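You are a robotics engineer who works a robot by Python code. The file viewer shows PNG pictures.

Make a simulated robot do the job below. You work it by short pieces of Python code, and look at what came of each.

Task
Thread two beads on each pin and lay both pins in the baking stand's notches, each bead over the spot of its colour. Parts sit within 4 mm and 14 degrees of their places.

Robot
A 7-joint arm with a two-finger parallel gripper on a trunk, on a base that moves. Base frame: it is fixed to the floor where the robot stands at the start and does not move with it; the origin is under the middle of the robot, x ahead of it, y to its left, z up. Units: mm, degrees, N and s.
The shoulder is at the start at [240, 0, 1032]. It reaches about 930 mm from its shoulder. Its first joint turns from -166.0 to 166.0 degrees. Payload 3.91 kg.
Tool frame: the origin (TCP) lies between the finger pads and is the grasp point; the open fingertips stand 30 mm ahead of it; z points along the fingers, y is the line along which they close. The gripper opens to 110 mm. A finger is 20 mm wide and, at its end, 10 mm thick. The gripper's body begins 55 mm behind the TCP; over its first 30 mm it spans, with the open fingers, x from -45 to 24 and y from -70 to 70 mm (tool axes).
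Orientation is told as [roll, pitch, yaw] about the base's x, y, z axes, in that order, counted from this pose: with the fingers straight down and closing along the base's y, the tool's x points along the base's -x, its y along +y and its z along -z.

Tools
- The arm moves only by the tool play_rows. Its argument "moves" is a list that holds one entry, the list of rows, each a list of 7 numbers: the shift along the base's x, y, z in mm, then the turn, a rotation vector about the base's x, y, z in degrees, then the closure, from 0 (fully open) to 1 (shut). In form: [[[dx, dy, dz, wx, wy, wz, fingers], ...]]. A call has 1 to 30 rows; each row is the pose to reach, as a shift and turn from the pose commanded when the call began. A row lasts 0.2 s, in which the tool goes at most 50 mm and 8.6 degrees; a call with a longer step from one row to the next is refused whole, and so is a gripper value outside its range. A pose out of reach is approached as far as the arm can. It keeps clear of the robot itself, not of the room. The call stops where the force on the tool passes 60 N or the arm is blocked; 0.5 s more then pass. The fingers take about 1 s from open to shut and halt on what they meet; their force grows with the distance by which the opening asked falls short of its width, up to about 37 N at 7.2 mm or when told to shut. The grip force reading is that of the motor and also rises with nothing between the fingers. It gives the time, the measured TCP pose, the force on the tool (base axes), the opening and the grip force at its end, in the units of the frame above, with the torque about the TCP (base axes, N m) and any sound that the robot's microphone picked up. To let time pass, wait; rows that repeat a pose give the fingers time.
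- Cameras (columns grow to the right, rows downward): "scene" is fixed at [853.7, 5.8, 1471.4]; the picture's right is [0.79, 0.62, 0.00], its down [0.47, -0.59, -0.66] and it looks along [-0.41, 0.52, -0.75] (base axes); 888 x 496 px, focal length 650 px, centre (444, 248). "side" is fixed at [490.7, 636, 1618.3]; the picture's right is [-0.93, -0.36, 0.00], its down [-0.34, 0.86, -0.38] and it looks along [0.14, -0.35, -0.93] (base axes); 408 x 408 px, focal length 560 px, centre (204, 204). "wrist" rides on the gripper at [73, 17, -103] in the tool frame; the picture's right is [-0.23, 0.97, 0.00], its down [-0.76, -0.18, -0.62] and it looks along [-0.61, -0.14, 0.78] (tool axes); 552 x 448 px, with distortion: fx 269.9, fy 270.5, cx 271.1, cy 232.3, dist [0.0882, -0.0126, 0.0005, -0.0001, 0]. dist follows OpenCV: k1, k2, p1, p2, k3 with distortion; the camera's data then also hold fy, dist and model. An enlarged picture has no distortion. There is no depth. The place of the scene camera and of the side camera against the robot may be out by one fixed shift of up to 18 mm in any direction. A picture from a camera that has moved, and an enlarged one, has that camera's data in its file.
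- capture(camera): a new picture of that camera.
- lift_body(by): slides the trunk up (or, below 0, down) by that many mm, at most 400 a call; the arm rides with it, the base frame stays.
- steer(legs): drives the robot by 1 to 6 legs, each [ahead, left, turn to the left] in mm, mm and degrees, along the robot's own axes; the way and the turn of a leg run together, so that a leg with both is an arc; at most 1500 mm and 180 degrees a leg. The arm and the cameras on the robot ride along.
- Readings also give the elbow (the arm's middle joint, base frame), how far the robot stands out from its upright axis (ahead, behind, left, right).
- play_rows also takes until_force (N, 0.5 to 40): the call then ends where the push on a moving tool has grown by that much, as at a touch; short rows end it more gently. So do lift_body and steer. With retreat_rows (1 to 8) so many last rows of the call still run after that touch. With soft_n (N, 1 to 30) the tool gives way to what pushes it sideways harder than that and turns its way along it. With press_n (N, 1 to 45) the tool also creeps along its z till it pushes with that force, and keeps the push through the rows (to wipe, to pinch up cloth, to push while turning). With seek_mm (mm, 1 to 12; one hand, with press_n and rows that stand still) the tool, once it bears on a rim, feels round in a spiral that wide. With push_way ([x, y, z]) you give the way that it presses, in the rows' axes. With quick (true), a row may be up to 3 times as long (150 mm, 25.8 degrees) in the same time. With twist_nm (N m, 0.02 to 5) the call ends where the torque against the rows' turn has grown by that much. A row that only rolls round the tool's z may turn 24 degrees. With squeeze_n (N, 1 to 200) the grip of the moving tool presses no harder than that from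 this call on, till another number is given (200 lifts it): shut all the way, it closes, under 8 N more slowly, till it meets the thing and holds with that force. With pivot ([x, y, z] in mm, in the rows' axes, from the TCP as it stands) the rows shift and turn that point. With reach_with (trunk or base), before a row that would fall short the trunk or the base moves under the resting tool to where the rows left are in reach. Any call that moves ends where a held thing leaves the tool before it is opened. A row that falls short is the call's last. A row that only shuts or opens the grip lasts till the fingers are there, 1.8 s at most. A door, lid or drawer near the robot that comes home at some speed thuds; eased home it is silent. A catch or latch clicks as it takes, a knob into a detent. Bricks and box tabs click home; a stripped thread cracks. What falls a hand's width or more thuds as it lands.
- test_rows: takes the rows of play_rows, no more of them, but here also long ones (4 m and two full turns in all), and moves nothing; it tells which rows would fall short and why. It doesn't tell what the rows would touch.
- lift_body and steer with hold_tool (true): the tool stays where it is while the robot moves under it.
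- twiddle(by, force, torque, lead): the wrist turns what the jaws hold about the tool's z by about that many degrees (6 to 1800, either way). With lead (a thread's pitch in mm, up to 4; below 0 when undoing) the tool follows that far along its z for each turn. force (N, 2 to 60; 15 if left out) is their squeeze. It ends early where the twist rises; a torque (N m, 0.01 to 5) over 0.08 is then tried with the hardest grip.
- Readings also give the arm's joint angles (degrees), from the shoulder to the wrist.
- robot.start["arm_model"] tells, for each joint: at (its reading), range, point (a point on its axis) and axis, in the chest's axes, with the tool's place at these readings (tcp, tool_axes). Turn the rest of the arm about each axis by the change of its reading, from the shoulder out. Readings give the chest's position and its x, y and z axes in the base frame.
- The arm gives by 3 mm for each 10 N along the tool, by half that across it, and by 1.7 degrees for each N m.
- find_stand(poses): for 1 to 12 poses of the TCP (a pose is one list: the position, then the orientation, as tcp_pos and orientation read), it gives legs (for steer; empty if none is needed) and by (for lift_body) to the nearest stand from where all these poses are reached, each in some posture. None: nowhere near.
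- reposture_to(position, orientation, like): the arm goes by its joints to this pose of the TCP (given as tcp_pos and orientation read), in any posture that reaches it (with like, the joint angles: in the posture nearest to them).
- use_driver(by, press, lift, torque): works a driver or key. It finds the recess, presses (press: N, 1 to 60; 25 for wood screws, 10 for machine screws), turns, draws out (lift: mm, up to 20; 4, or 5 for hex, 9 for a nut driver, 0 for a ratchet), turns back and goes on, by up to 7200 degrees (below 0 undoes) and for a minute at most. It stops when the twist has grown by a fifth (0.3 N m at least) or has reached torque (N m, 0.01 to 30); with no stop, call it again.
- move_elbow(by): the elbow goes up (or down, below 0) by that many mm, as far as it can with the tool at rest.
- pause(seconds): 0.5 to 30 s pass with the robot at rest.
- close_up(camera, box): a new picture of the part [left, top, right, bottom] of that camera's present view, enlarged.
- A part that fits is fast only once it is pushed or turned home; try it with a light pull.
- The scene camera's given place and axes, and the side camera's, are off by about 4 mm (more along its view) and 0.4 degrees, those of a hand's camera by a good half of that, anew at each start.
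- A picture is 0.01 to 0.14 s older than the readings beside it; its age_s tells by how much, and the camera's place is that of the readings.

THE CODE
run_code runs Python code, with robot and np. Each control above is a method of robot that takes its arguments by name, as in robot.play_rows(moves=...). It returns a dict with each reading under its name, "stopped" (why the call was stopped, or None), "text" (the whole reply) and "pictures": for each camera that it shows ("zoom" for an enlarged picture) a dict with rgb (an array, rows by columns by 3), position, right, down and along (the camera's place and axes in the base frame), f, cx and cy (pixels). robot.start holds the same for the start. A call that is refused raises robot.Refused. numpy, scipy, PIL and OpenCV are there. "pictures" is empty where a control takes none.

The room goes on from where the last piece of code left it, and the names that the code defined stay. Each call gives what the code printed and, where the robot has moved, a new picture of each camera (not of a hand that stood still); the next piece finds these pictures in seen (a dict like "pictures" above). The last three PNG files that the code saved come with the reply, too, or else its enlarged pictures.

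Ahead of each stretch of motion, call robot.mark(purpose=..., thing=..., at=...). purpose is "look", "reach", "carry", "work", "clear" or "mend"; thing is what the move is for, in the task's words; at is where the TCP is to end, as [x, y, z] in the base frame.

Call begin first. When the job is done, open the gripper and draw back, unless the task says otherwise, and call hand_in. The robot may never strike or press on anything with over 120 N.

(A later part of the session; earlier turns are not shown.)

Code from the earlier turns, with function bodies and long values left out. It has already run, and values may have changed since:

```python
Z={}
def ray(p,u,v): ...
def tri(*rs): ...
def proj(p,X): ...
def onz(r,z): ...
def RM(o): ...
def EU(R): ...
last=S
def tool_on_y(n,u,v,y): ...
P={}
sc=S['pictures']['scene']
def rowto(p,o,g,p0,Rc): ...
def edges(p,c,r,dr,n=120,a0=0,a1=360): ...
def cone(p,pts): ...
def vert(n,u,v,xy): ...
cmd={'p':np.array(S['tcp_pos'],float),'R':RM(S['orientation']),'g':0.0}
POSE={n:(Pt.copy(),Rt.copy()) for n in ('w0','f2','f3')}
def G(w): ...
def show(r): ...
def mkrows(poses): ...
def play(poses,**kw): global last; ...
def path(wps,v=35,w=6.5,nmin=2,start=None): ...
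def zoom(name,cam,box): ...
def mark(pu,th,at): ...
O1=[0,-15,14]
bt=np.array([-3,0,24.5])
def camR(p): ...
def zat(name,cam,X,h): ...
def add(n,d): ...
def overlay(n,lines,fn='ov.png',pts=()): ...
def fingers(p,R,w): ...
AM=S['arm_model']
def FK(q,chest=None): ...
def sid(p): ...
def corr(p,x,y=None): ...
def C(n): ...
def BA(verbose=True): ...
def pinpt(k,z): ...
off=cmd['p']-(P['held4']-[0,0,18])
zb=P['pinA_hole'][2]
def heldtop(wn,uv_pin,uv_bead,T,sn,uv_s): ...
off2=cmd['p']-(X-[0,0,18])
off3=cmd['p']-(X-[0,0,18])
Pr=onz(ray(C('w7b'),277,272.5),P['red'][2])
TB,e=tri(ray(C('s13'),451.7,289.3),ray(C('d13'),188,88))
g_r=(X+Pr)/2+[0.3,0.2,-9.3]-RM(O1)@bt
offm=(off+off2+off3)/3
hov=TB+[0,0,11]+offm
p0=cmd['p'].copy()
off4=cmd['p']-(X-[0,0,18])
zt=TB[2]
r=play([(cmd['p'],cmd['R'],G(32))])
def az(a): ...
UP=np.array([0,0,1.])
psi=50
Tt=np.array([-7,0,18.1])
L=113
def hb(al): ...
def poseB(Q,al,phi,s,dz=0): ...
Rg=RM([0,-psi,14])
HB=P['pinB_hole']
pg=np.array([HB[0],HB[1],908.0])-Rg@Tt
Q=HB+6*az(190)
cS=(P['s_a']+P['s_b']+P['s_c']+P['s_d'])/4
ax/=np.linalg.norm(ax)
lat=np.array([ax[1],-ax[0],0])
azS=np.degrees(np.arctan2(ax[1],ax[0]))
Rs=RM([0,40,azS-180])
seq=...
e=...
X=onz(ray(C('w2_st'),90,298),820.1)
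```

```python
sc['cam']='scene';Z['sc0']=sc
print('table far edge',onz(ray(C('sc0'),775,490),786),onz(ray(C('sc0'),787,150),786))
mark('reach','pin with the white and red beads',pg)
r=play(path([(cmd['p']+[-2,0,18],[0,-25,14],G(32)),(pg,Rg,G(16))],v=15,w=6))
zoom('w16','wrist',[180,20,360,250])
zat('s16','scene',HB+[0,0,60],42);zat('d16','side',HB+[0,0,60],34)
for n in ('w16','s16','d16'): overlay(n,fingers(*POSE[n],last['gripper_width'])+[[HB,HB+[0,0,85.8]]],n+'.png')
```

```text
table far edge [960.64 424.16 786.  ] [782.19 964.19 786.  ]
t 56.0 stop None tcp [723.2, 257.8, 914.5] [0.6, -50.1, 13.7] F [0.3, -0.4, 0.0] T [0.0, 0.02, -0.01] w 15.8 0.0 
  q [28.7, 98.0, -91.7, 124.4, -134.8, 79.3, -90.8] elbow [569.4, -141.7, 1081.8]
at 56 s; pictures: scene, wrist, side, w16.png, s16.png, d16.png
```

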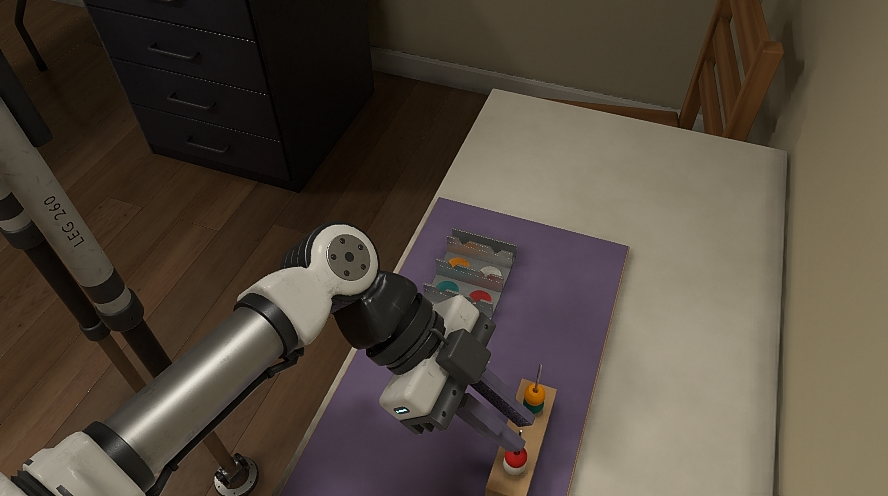

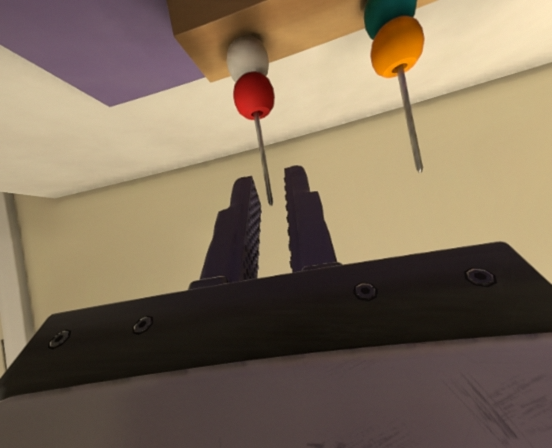

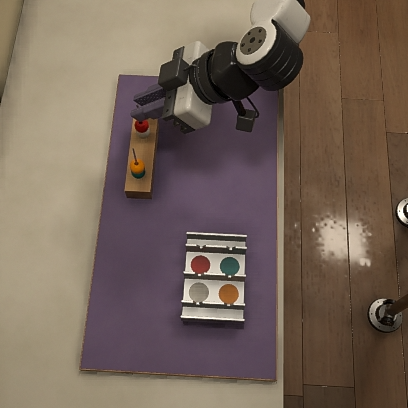

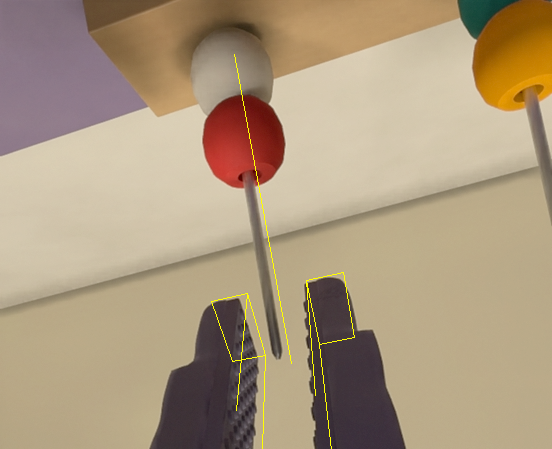

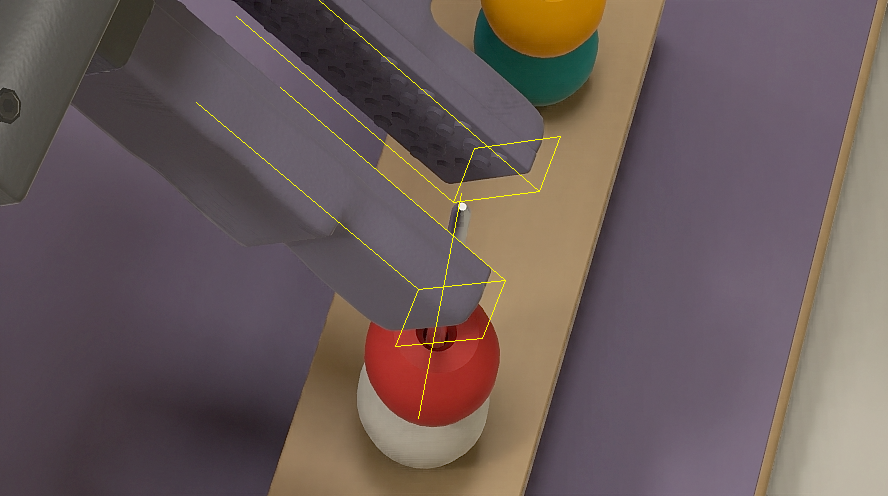

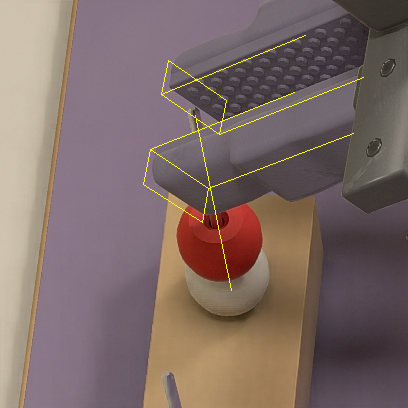

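```python
p,R=POSE['w16']
T,e=tri(ray(C('s16'),462,206.5),ray(C('d16'),191,110));print('top',T,e,R.T@(T-p))
o,d=ray(C('w16'),278.5,358);print('wrist shift',(T-o)-((T-o)@d)*d)
X,e=tri(ray(C('s16'),491,268),ray(C('d16'),167,88));print(X,e,R.T@(X-p))
for n,uv,y in (('s16',(447,184),9),('s16',(531,173),9),('d16',(167,88),-9),('d16',(222,126),-9)):
    o,d=ray(C(n),*uv);o=R.T@(o-p);d=R.T@d;print(n,o+d*(y-o[1])/d[1],d/d[1])
print(R.T@(Z['w16']['position']-p),FK(last['joint angles'])[0],last['chest position'])
zoom('w16b','wrist',[230,150,320,230]);zat('s16b','scene',T,30);zat('d16b','side',T,24);
```

```text
top [743.04 261.31 907.66] [0.3, 0.3] [-7.65 -1.5  19.8 ]
wrist shift [0.05 1.75 1.96]
[751.7  256.64 905.81] [0.4, 0.4] [-10.92  -8.15  26.52]
s16 [ 8.74  9.   26.75] [1.73 1.   1.21]
s16 [-10.56   9.    26.87] [1.66 1.   1.21]
d16 [-10.25  -9.    28.01] [-0.98  1.   -1.29]
d16 [ 8.81 -9.   28.15] [-1.02  1.   -1.29]
[  73.48   15.84 -104.24] [723.59 259.46 915.9 ] [139.5, 0.8, 1031.9]
at 56 s; pictures: 141_zoom.png, 143_zoom.png, 145_zoom.png
```

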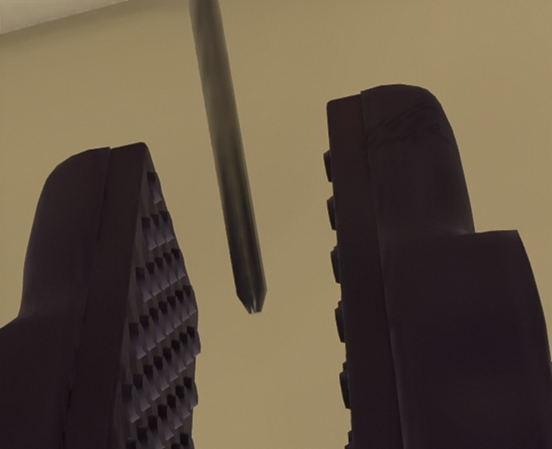

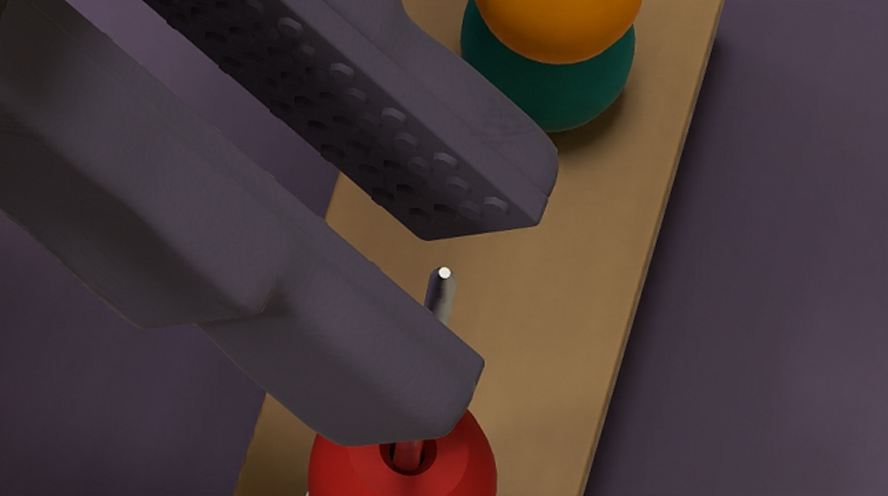

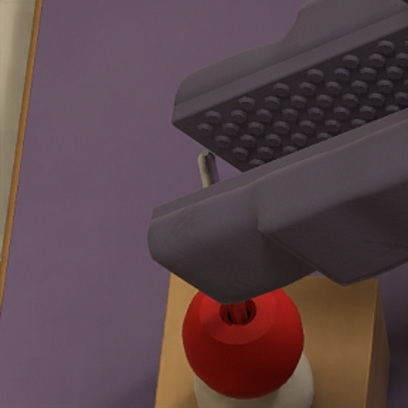

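```python
pg2=cmd['p']+Rg@np.array([-0.5,-0.3,3.5])
mark('reach','pin with the white and red beads',pg2)
r=play([(pg2,Rg,G(16)),(pg2,Rg,1.0)],squeeze_n=200);print(r['text'])
zoom('w17','wrist',[180,20,360,250])
zat('s17','scene',HB+[0,0,60],42);zat('d17','side',HB+[0,0,60],34);
```

```text
t 56.7 stop None tcp [724.9, 258.6, 913.5] [0.6, -50.0, 13.8] F [0.6, -0.4, -0.4] T [0.01, 0.01, -0.02] w 1.5 36.9 
  q [28.6, 97.9, -91.9, 124.0, -134.9, 78.9, -91.0] elbow [574.1, -142.6, 1081.3]
clock: 56.7
tcp_pos: [724.9, 258.6, 913.5]
orientation: [0.6, -50.0, 13.8]
contact_force: [0.6, -0.4, -0.4]
wrist_torque: [0.01, 0.01, -0.02]
gripper_width: 1.5
grip_force: 36.9
joint angles: [28.6, 97.9, -91.9, 124.0, -134.9, 78.9, -91.0]
elbow: [574.1, -142.6, 1081.3]
joints allow a turn about the tool's z of: [300.0, -100.0]
trunk travel left (down, up): [-547.0, 136.0]
robot x, y, heading: [-1.0, -4.0, 0.1]
stands out: [757.0, 340.0, 340.0, 340.0]
chest position: [139.5, 0.8, 1031.9]
chest axes: [[1.0, 0.0, 0.0], [0.0, 1.0, 0.0], [0.0, 0.0, 1.0]]
at 57 s; pictures: scene, wrist, side, 147_zoom.png, 149_zoom.png, 151_zoom.png
```

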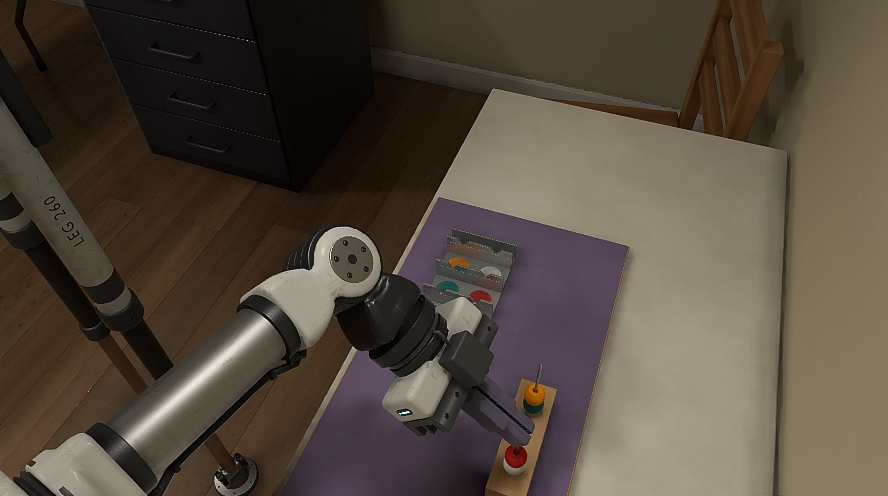

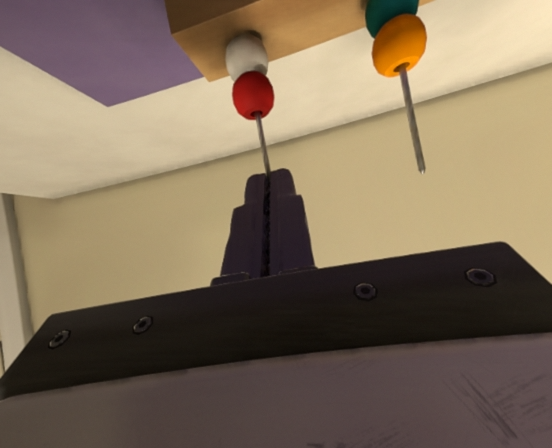

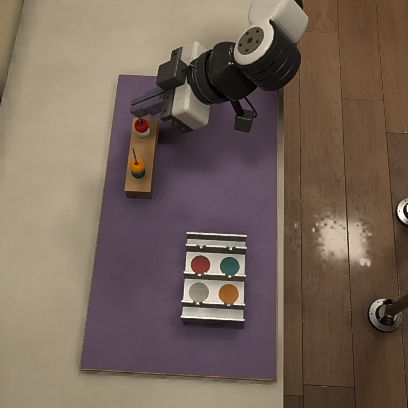

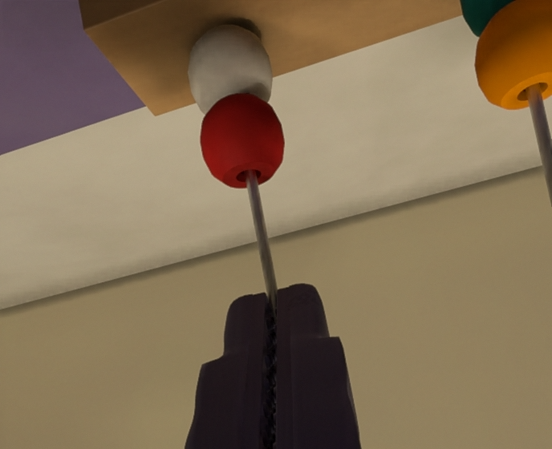

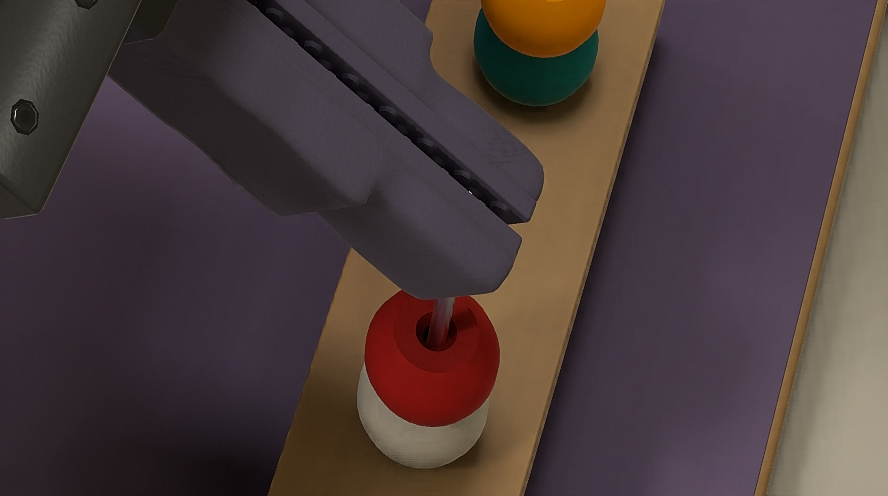

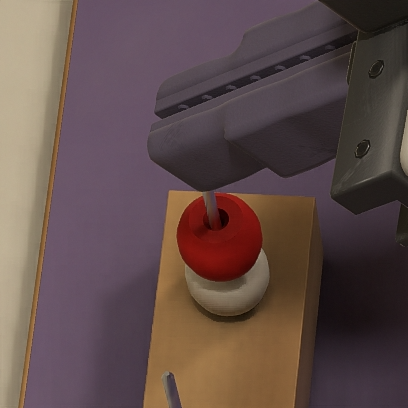

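```python
T0=onz(ray(C('s17'),471,194),907.8);a0=(T0-HB)/np.linalg.norm(T0-HB);print(T0,a0)
pm,Rm=POSE['w17'];grip0=dict(pc=cmd['p'].copy(),pm=pm.copy(),Rm=Rm.copy(),cam=Z['w17']['position'].copy())
print('cmd',cmd['p'],'top in tool',Rm.T@(T0-pm),Rg.T@(T0-cmd['p']),'dir',Rm.T@-a0)
p0=cmd['p'].copy();p1=p0+a0*32.5;p2=p1+7.5*az(190)
mark('work','pin with the white and red beads',p2)
r=play([(p0+a0*d,Rg,1.0) for d in (4,9,14,19,24,29,32,32.5)]+[(p1+d*az(190),Rg,1.0) for d in (2,5,7.5)],until_force=4)
zoom('w18','wrist',[180,0,360,200])
zat('s18','scene',HB+[0,0,60],42);zat('d18','side',HB+[0,0,60],34);
```

```text
[742.7  263.61 907.8 ] [0.01 0.01 1.  ]
cmd [726.75 258.64 912.41] top in tool [-7.51  0.43 17.83] [-7.2   0.96 15.74] dir [ 0.78 -0.01  0.63]
t 59.2 stop None tcp [719.7, 257.1, 944.0] [0.5, -50.2, 13.6] F [0.2, -0.2, -0.2] T [0.02, 0.01, 0.01] w 1.5 37.3 
  q [29.2, 99.5, -87.9, 124.7, -131.1, 80.8, -92.5] elbow [567.5, -143.9, 1090.8]
at 59 s; pictures: scene, wrist, side, 154_zoom.png, 156_zoom.png, 158_zoom.png
```

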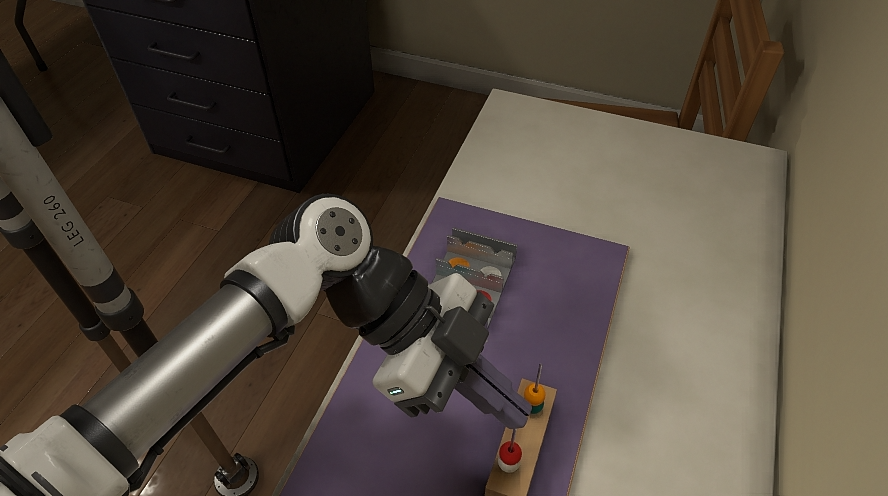

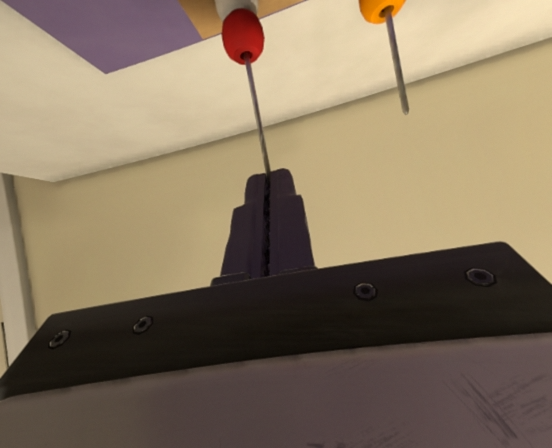

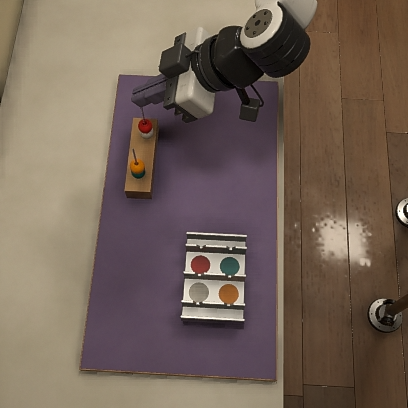

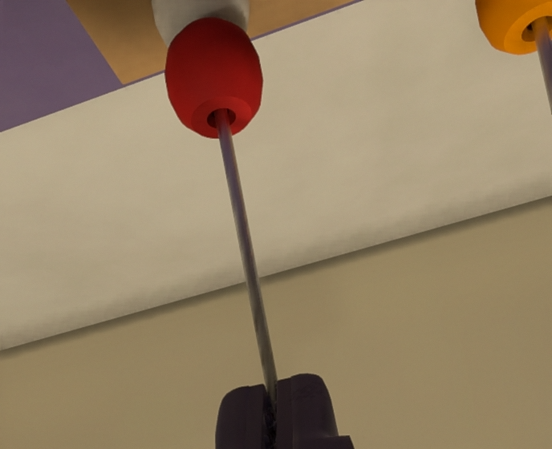

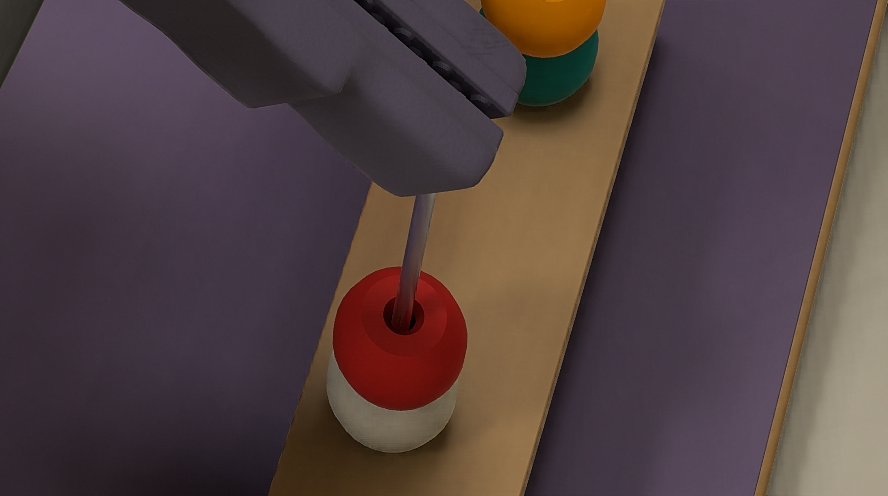

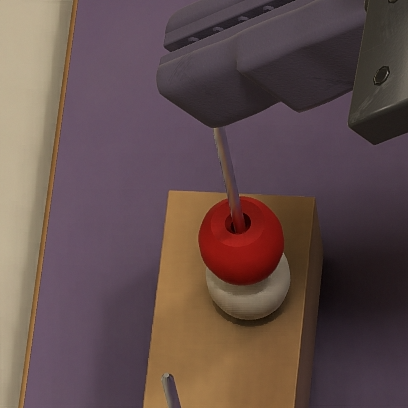

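```python
print(tri(ray(C('s18'),403.5,315),ray(C('d18'),237.5,222.5)),tri(ray(C('s17'),436,331),ray(C('d17'),216,219)))
p0=cmd['p'].copy()
mark('work','pin with the white and red beads',p0-5*UP)
r=play([(p0-UP*d,Rg,1.0) for d in np.arange(1,15)*0.9],until_force=2);print(r['text'])
zoom('w19','wrist',[180,0,360,200])
zat('s19','scene',HB+[0,0,60],42);zat('d19','side',HB+[0,0,60],34)
print(Z['w19']['position']-grip0['cam'],Z['w18']['position']-grip0['cam'])
```

```text
(array([736.29, 261.37, 858.74]), [0.1, 0.1]) (array([741.92, 262.4 , 858.69]), [0.0, 0.0])
t 60.8 stop stopped in row 5: the force on the tool changed by as much as was asked; the commanded pose now lies on the row's line, as far along as the tool got tcp [719.7, 257.1, 943.5] [0.5, -50.2, 13.6] F [0.3, 1.3, 0.9] T [0.0, -0.08, -0.03] w 1.5 36.4 
  q [29.2, 99.5, -87.9, 124.7, -131.1, 80.7, -92.5] elbow [567.5, -143.9, 1090.8]
clock: 60.8
tcp_pos: [719.7, 257.1, 943.5]
orientation: [0.5, -50.2, 13.6]
contact_force: [0.3, 1.3, 0.9]
wrist_torque: [0.0, -0.08, -0.03]
gripper_width: 1.5
grip_force: 36.4
joint angles: [29.2, 99.5, -87.9, 124.7, -131.1, 80.7, -92.5]
elbow: [567.5, -143.9, 1090.8]
joints allow a turn about the tool's z of: [300.0, -90.0]
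trunk travel left (down, up): [-548.0, 135.0]
robot x, y, heading: [-1.0, -4.0, 0.1]
stands out: [751.0, 340.0, 340.0, 340.0]
chest position: [140.7, 0.2, 1032.9]
chest axes: [[1.0, 0.0, 0.0], [0.0, 1.0, 0.0], [0.0, 0.0, 1.0]]
stopped in row 5: the force on the tool changed by as much as was asked; the commanded pose now lies on the row's line, as far along as the tool got
[-5.9 -3.  29.6] [-6.5 -2.9 30.7]
at 61 s; pictures: scene, wrist, side, 161_zoom.png, 163_zoom.png, 165_zoom.png
```

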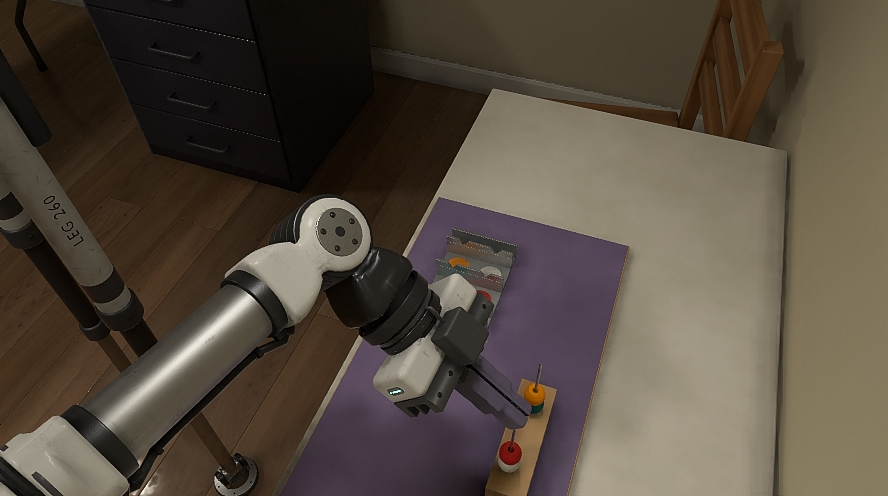

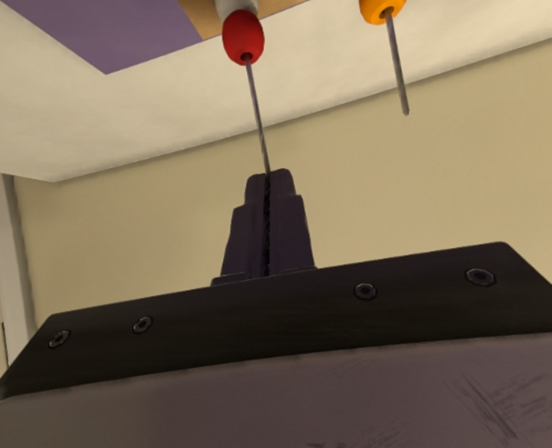

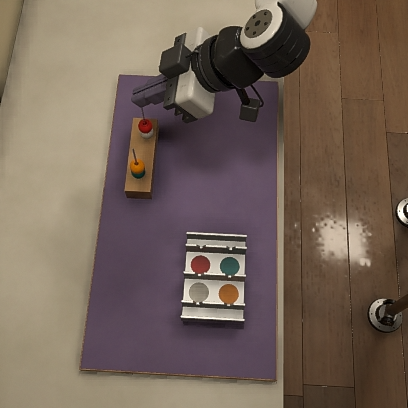

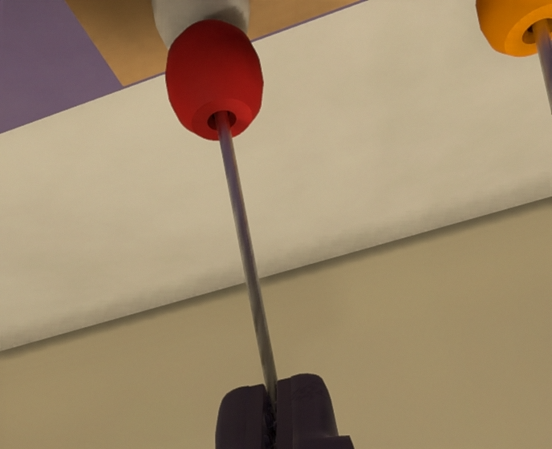

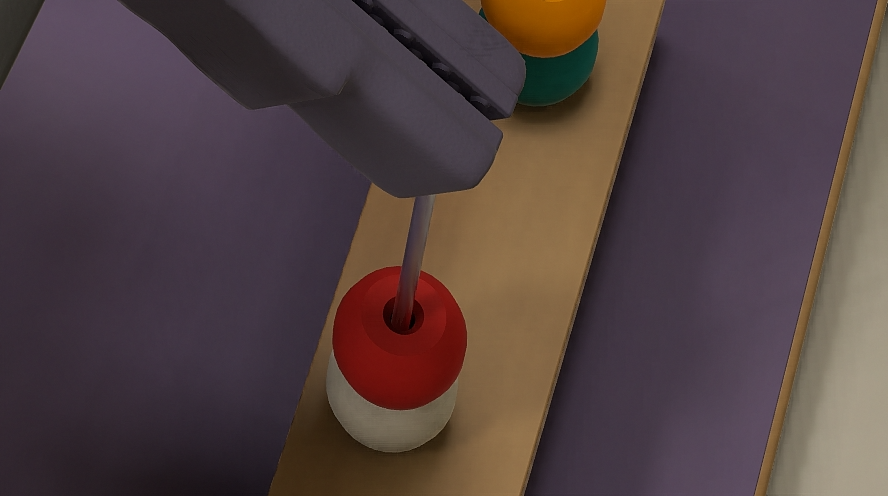

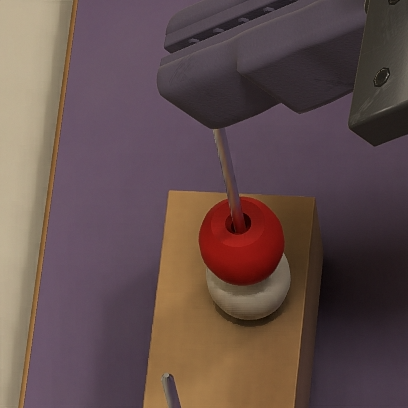

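```python
cmd.update(p=np.array([p0[0],p0[1],943.7]),R=Rg.copy())
L=115.7
pm,Rm=POSE['w19']
top_t=grip0['Rm'].T@(T0-grip0['pm']);u_t=grip0['Rm'].T@-a0
print('tip',pm+Rm@(top_t+L*u_t),'cmd tip',cmd['p']+Rg@(top_t+L*u_t))
psi=np.degrees(np.arctan2(u_t[0],u_t[2]));print(psi)
def poseB(Q,al,phi,s,dz=0):
    R=RM([0,-psi+al,phi])
    return np.array([Q[0],Q[1],zb+hb(al)+dz])-R@(top_t+(L-s)*u_t),R,1.0
Q0=(cmd['p']+Rg@(top_t+(L-9)*u_t));QB=HB+3.5*az(198)
def sm(x): x=np.clip(x,0,1);return x*x*(3-2*x)
seq=[]
for al in [1.5,3.5,7,11,15,19,23,27,31,35,39,43,47,51,55,59,63,66,68.5,70]:
    s=(hb(al)-3-0.7*np.sin(np.radians(al)))/np.cos(np.radians(al))
    seq.append(poseB(Q0+(QB-Q0)*min(1,al/36),al,14-49*sm(al/72),s))
print(np.array(mkrows(seq))[[0,1,10,-1]])
mark('work','pin with the white and red beads',seq[-1][0])
r=play(seq)
zoom('w20','wrist',[170,0,350,190])
zat('s20','scene',QB+[8,-5,20],36);zat('d20','side',QB+[10,-8,20],34);
```

```text
tip [736.45 260.7  822.18] cmd tip [736.28 260.55 822.32]
50.887218171782166
[[  1.3    0.4    3.03  -0.15   0.59  -0.06   1.  ]
 [  5.31   1.47   3.52  -0.62   2.54  -0.34   1.  ]
 [ 72.75  -8.11 -12.29  -0.15  38.47 -26.52   1.  ]
 [ 90.35 -45.15 -59.    12.88  69.85 -42.68   1.  ]]
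t 65.2 stop None tcp [810.3, 211.6, 884.0] [0.1, 19.1, -35.1] F [-0.9, -0.3, -0.8] T [0.01, 0.03, -0.03] w 1.5 36.8 
  q [15.6, 88.1, -79.1, 63.2, -77.4, 100.7, -94.7] elbow [598.2, -61.8, 1026.1]
at 65 s; pictures: scene, wrist, side, 168_zoom.png, 170_zoom.png, 172_zoom.png
```

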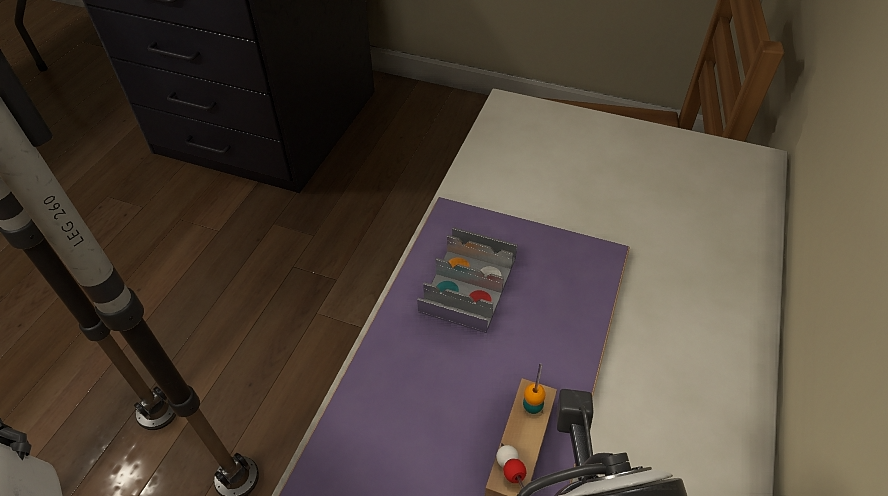

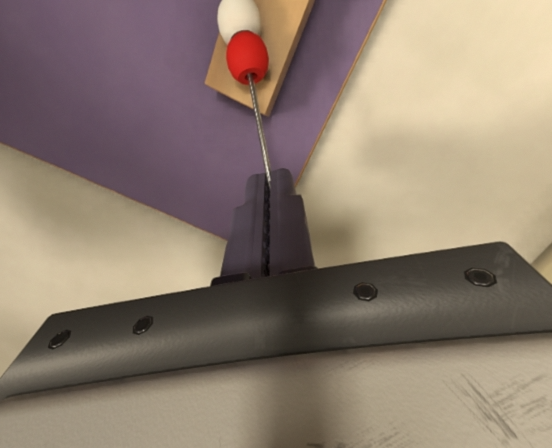

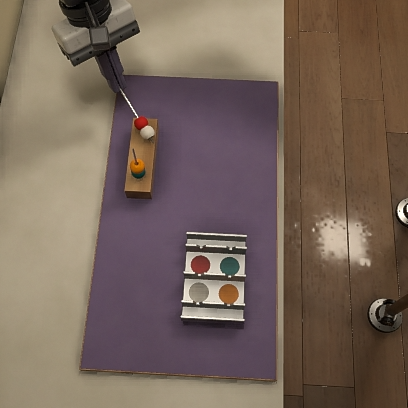

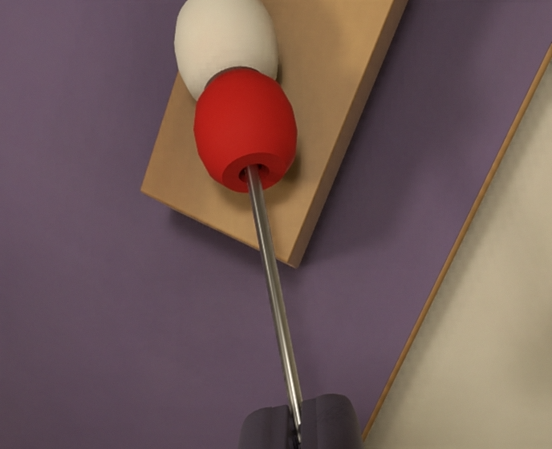

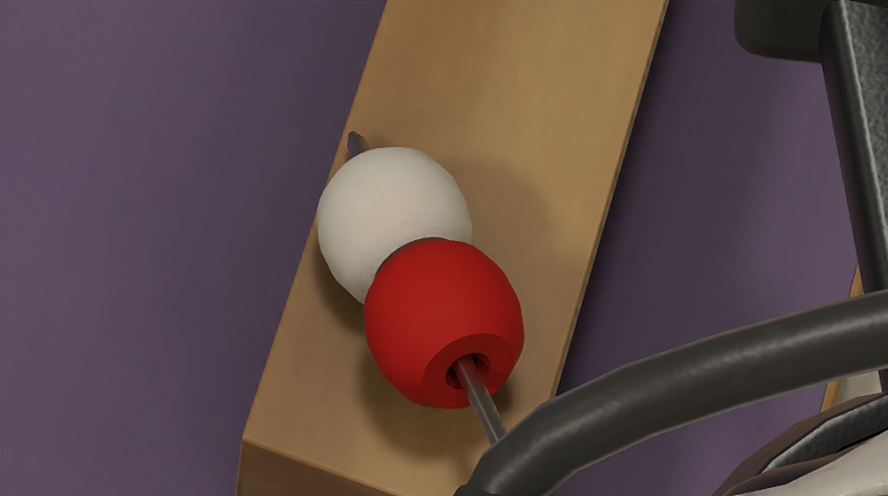

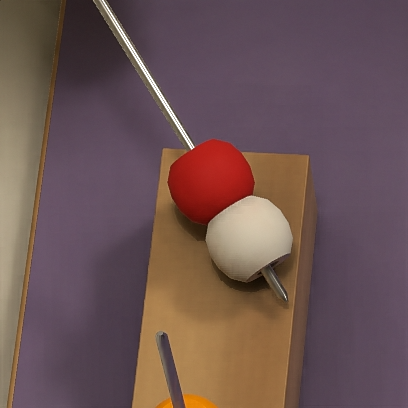

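```python
def bead(n,c,r,dr=6):
    cc=cone(C(n),edges(Z[n],c,r,dr));return ray(C(n),*cc[0]),cc
def plane(n,uv1,uv2):
    o,d1=ray(C(n),*uv1);_,d2=ray(C(n),*uv2);nn=np.cross(d1,d2);return o,nn/np.linalg.norm(nn)
tip,e=tri(ray(C('s20'),351,134),ray(C('d20'),286,301));print('tip',tip,e)
bw=[bead('s20',(395,228),78),bead('d20',(249,239),43,4)];br=[bead('s20',(444,324),81,8),bead('d20',(211,182),43,4)]
W_,e=tri(*[b[0] for b in bw]);print('white',W_,e,[b[1][0] for b in bw]);R_,e=tri(*[b[0] for b in br]);print('red',R_,e,[b[1][0] for b in br],np.linalg.norm(W_-R_),np.linalg.norm(W_-tip))
pm,Rm=POSE['w20'];print('pred tip',pm+Rm@(top_t+L*u_t),'cmd',cmd['p']+cmd['R']@(top_t+L*u_t),'QB',QB)
for X in (tip,W_,R_): print(Rm.T@(X-pm)-top_t-((Rm.T@(X-pm)-top_t)@u_t)*u_t,(Rm.T@(X-pm)-top_t)@u_t,'edge dist',(X-P['blk2'])@az(18))
print(cmd['p'],pm)
```

```text
tip [718.89 273.46 826.81] [0.1, 0.1]
white [733.28 263.03 833.61] [0.2, 0.2] [array([393.32, 226.76]), array([248.79, 238.52])]
red [747.96 253.55 839.03] [0.1, 0.1] [array([443.82, 324.42]), array([210.21, 181.18])] 18.300048793228818 19.029674375218416
pred tip [721.79 272.5  825.1 ] cmd [721.3  273.01 825.83] QB [738.25 261.57 822.2 ]
[ 1.63 -0.85 -2.03] 117.87365635545689 edge dist 1.682680747107764
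[ 1.82 -1.37 -2.27] 98.85349243662934 edge dist 12.14067006624562
[ 1.27 -0.92 -1.59] 80.58000809577665 edge dist 23.177235002068677
[810.14 212.56 884.7 ] [810.3 211.6 884. ]
at 65 s; pictures: none, as the robot has not moved
```

```python
tip_t=cmd['R'].T@(tip-cmd['p'])
QW=tip-cmd['R']@u_t*19.0;print(QW)
def poseB(Qw,al,phi,s,dz=0):
    R=RM([0,-psi+al,phi])
    return Qw+dz*UP-R@(tip_t-s*u_t),R,1.0
seq=[]
for x in [0.04,0.12,0.22,0.33,0.44,0.55,0.66,0.76,0.85,0.93,0.98,1.0]:
    seq.append(poseB(QW,70+11*x**1.5,-35,19+41.7*x,-0.3*x))
mark('work','pin with the white and red beads',seq[-1][0])
r=play(seq,until_force=7)
zoom('w21','wrist',[170,0,350,190])
zat('s21','scene',QB+[-10,8,15],46);zat('d21','side',QB+[-5,3,15],38);
```

```text
[733.69 263.47 833.3 ]
t 68.0 stop None tcp [781.8, 231.8, 859.0] [0.0, 30.3, -35.2] F [-0.4, -0.6, 1.3] T [0.06, 0.04, 0.01] w 1.5 36.7 
  q [15.4, 82.8, -77.5, 63.2, -71.7, 101.2, -93.5] elbow [595.3, -59.9, 998.3]
at 68 s; pictures: scene, wrist, side, 175_zoom.png, 177_zoom.png, 179_zoom.png
```

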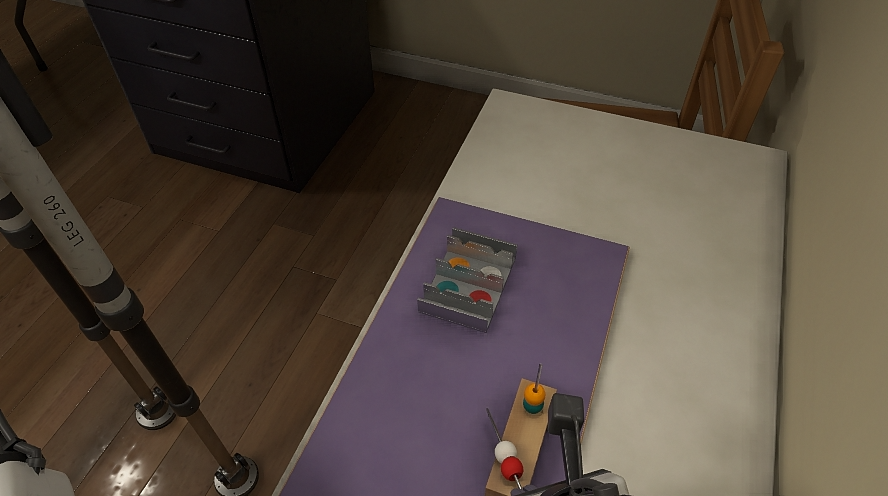

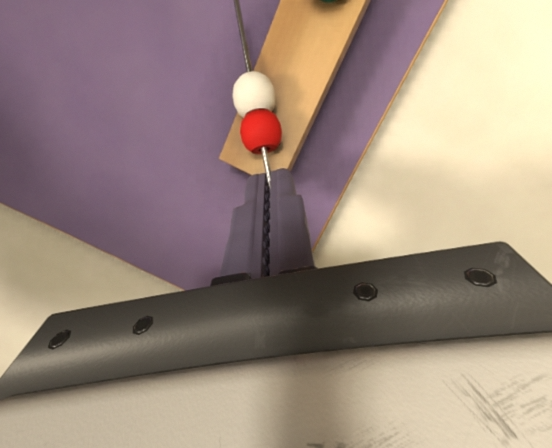

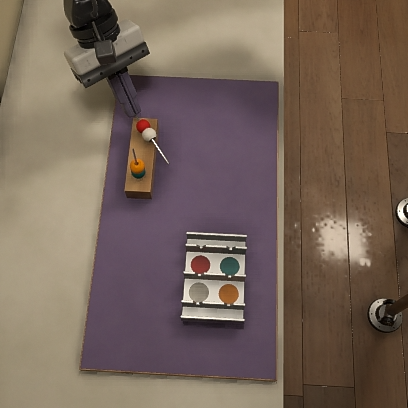

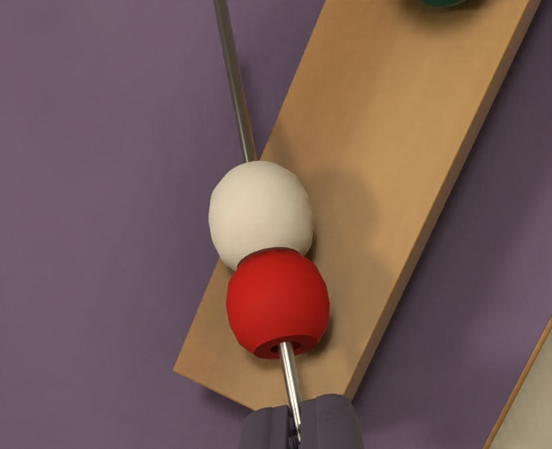

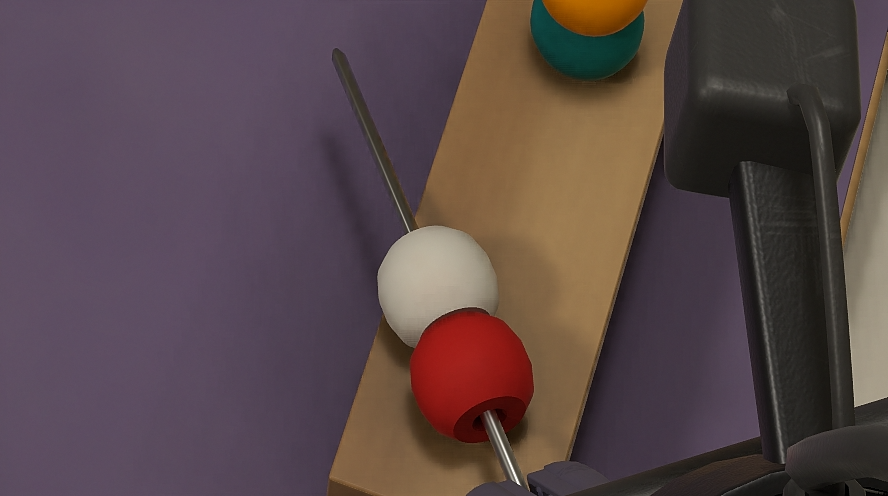

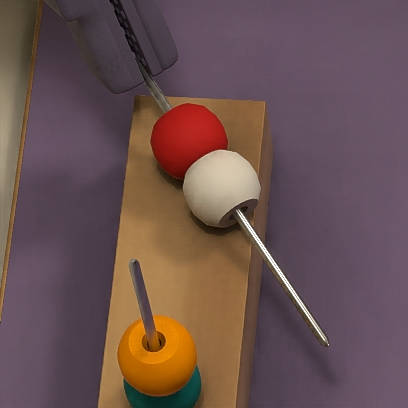

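```python
def state(sn,dn,tips,tipd,b1s,b1d,b2s,b2d,rs,rd):
    tip,e=tri(ray(C(sn),*tips),ray(C(dn),*tipd));print('tip',tip,e)
    out=[tip]
    for a,b in ((b1s,b1d),(b2s,b2d)):
        bb=[bead(sn,a,rs,6),bead(dn,b,rd,4)];X,e=tri(*[q[0] for q in bb]);out.append(X)
        v=X-tip;print('bead',X,e,[q[1][0] for q in bb],'s',round(np.linalg.norm(v),1),'slope',round(np.degrees(np.arcsin(v[2]/np.linalg.norm(v))),1),'az',round(np.degrees(np.arctan2(v[1],v[0])),1),'edge',round((X-P['blk2'])@az(18),1))
    print('cmd tip',cmd['p']+cmd['R']@tip_t,'cmd-read',cmd['p']-last['tcp_pos'])
    return out
tip,W_,R_=state('s21','d21',(335.5,49.5),(327.5,345),(437,288),(222,189),(472,378),(189,141),62,39)
```

```text
tip [683.06 297.5  823.12] [0.0, 0.0]
bead [729.02 265.79 833.4 ] [0.2, 0.2] [array([436.77, 287.53]), array([221.43, 188.46])] s 56.8 slope 10.4 az -34.6 edge 8.9
bead [743.85 255.44 834.66] [0.2, 0.2] [array([471.39, 376.26]), array([188.61, 141.78])] s 74.8 slope 8.9 az -34.7 edge 19.9
cmd tip [684.08 297.14 823.51] cmd-read [ 0.81 -0.92  0.41]
at 68 s; pictures: none, as the robot has not moved
```

```python
seq=[poseB(QW,81,-35,s,-0.6) for s in (63,65.5)]
mark('work','pin with the white and red beads',seq[-1][0])
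r=play(seq)
zoom('w22','wrist',[170,0,350,190])
zat('s22','scene',QB+[-10,8,15],46);zat('d22','side',QB+[-5,3,15],38);
```

```text
t 68.7 stop None tcp [779.5, 233.6, 858.0] [-0.1, 30.1, -35.2] F [0.3, -0.3, 0.9] T [0.05, 0.04, 0.02] w 1.5 37.5 
  q [15.6, 82.6, -77.5, 64.2, -71.8, 100.8, -92.9] elbow [590.7, -63.1, 993.7]
at 69 s; pictures: scene, wrist, side, 182_zoom.png, 184_zoom.png, 186_zoom.png
```

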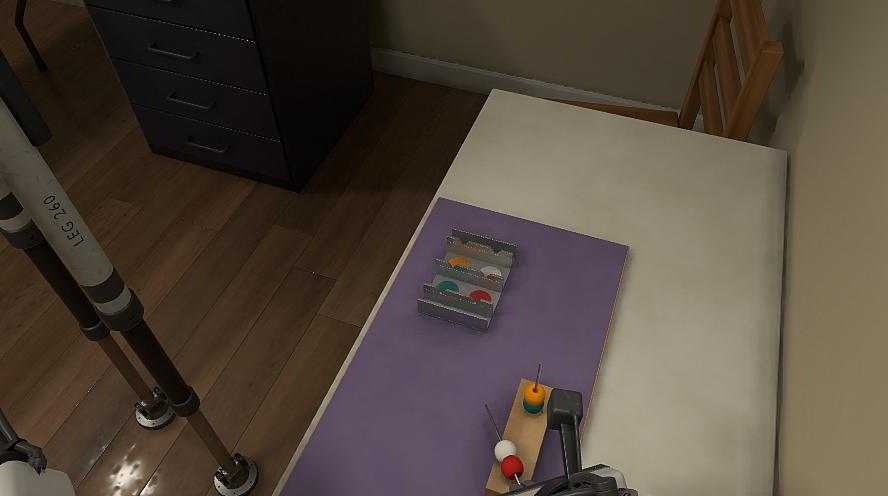

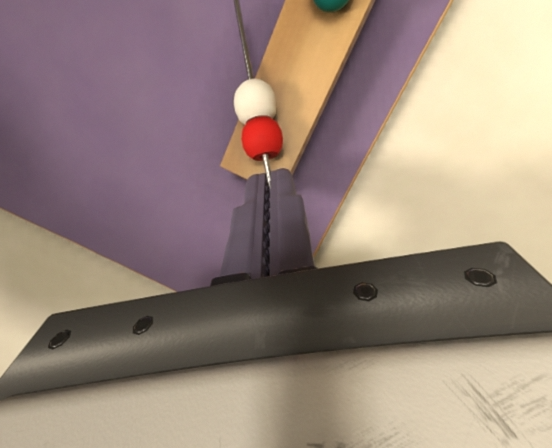

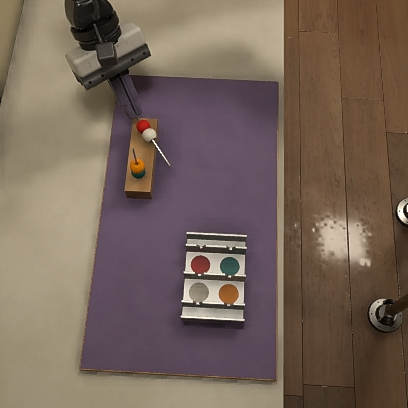

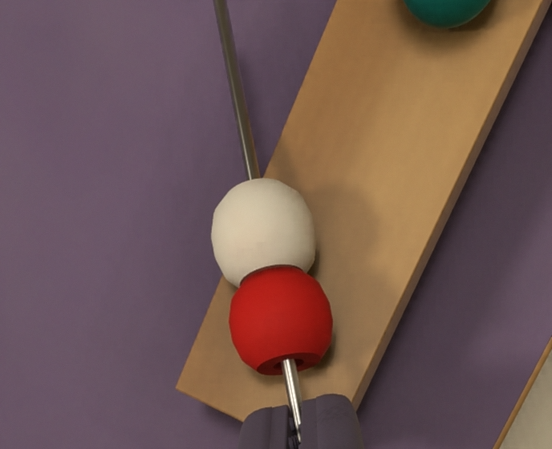

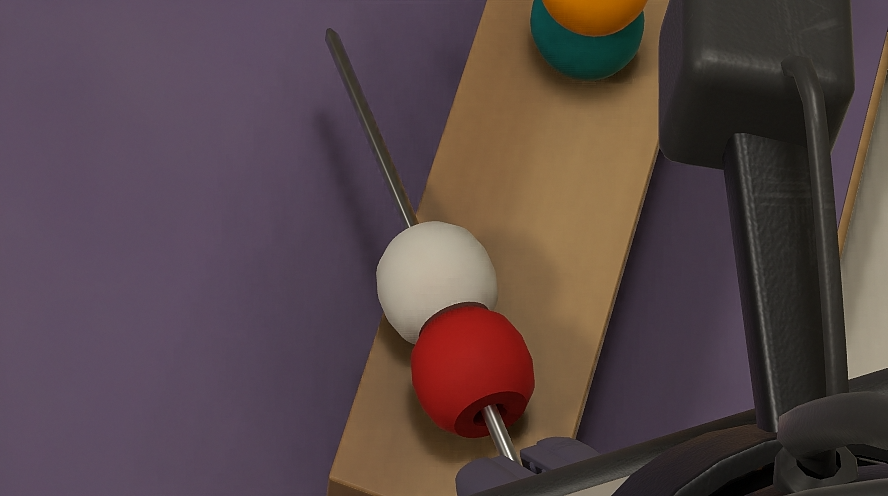

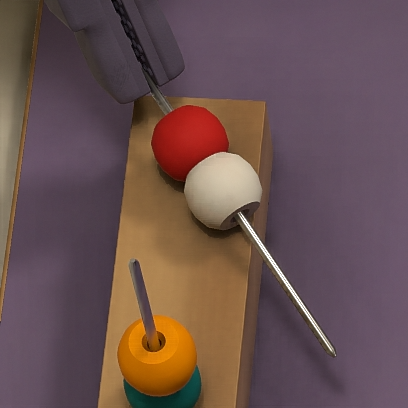

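```python
tip,W_,R_=state('s22','d22',(328.5,30),(334,355),(436,283),(223,191),(473,372),(190,143),62,39)
sw=np.linalg.norm(W_-tip);back=sw-(L/2-21)+1.5;print(back)
seq=[poseB(QW,81,-35,65.5-back*x,-0.6-0.5*min(1,3*x)) for x in (0.08,0.22,0.4,0.58,0.76,0.92,1.0)]
mark('work','pin with the white and red beads',seq[-1][0])
r=play(seq)
zoom('w23','wrist',[170,0,350,190])
zat('s23','scene',QB+[-10,8,15],46);zat('d23','side',QB+[-5,3,15],38);
```

```text
tip [679.78 299.93 823.6 ] [0.2, 0.2]
bead [728.39 266.34 833.41] [0.2, 0.2] [array([435.85, 283.31]), array([222.72, 190.63])] s 59.9 slope 9.4 az -34.6 edge 8.5
bead [743.37 256.12 834.94] [0.1, 0.1] [array([472.14, 371.26]), array([189.51, 143.63])] s 78.0 slope 8.4 az -34.6 edge 19.6
cmd tip [680.16 299.81 822.46] cmd-read [-0.81 -0.05  0.36]
24.54817374134928
t 70.5 stop None tcp [799.0, 220.5, 861.5] [-0.1, 30.1, -35.1] F [1.1, -0.3, 0.1] T [-0.01, 0.02, 0.04] w 1.5 36.9 
  q [14.2, 83.7, -77.4, 58.2, -71.9, 102.5, -97.1] elbow [597.7, -52.5, 1000.0]
at 71 s; pictures: scene, wrist, side, 189_zoom.png, 191_zoom.png, 193_zoom.png
```

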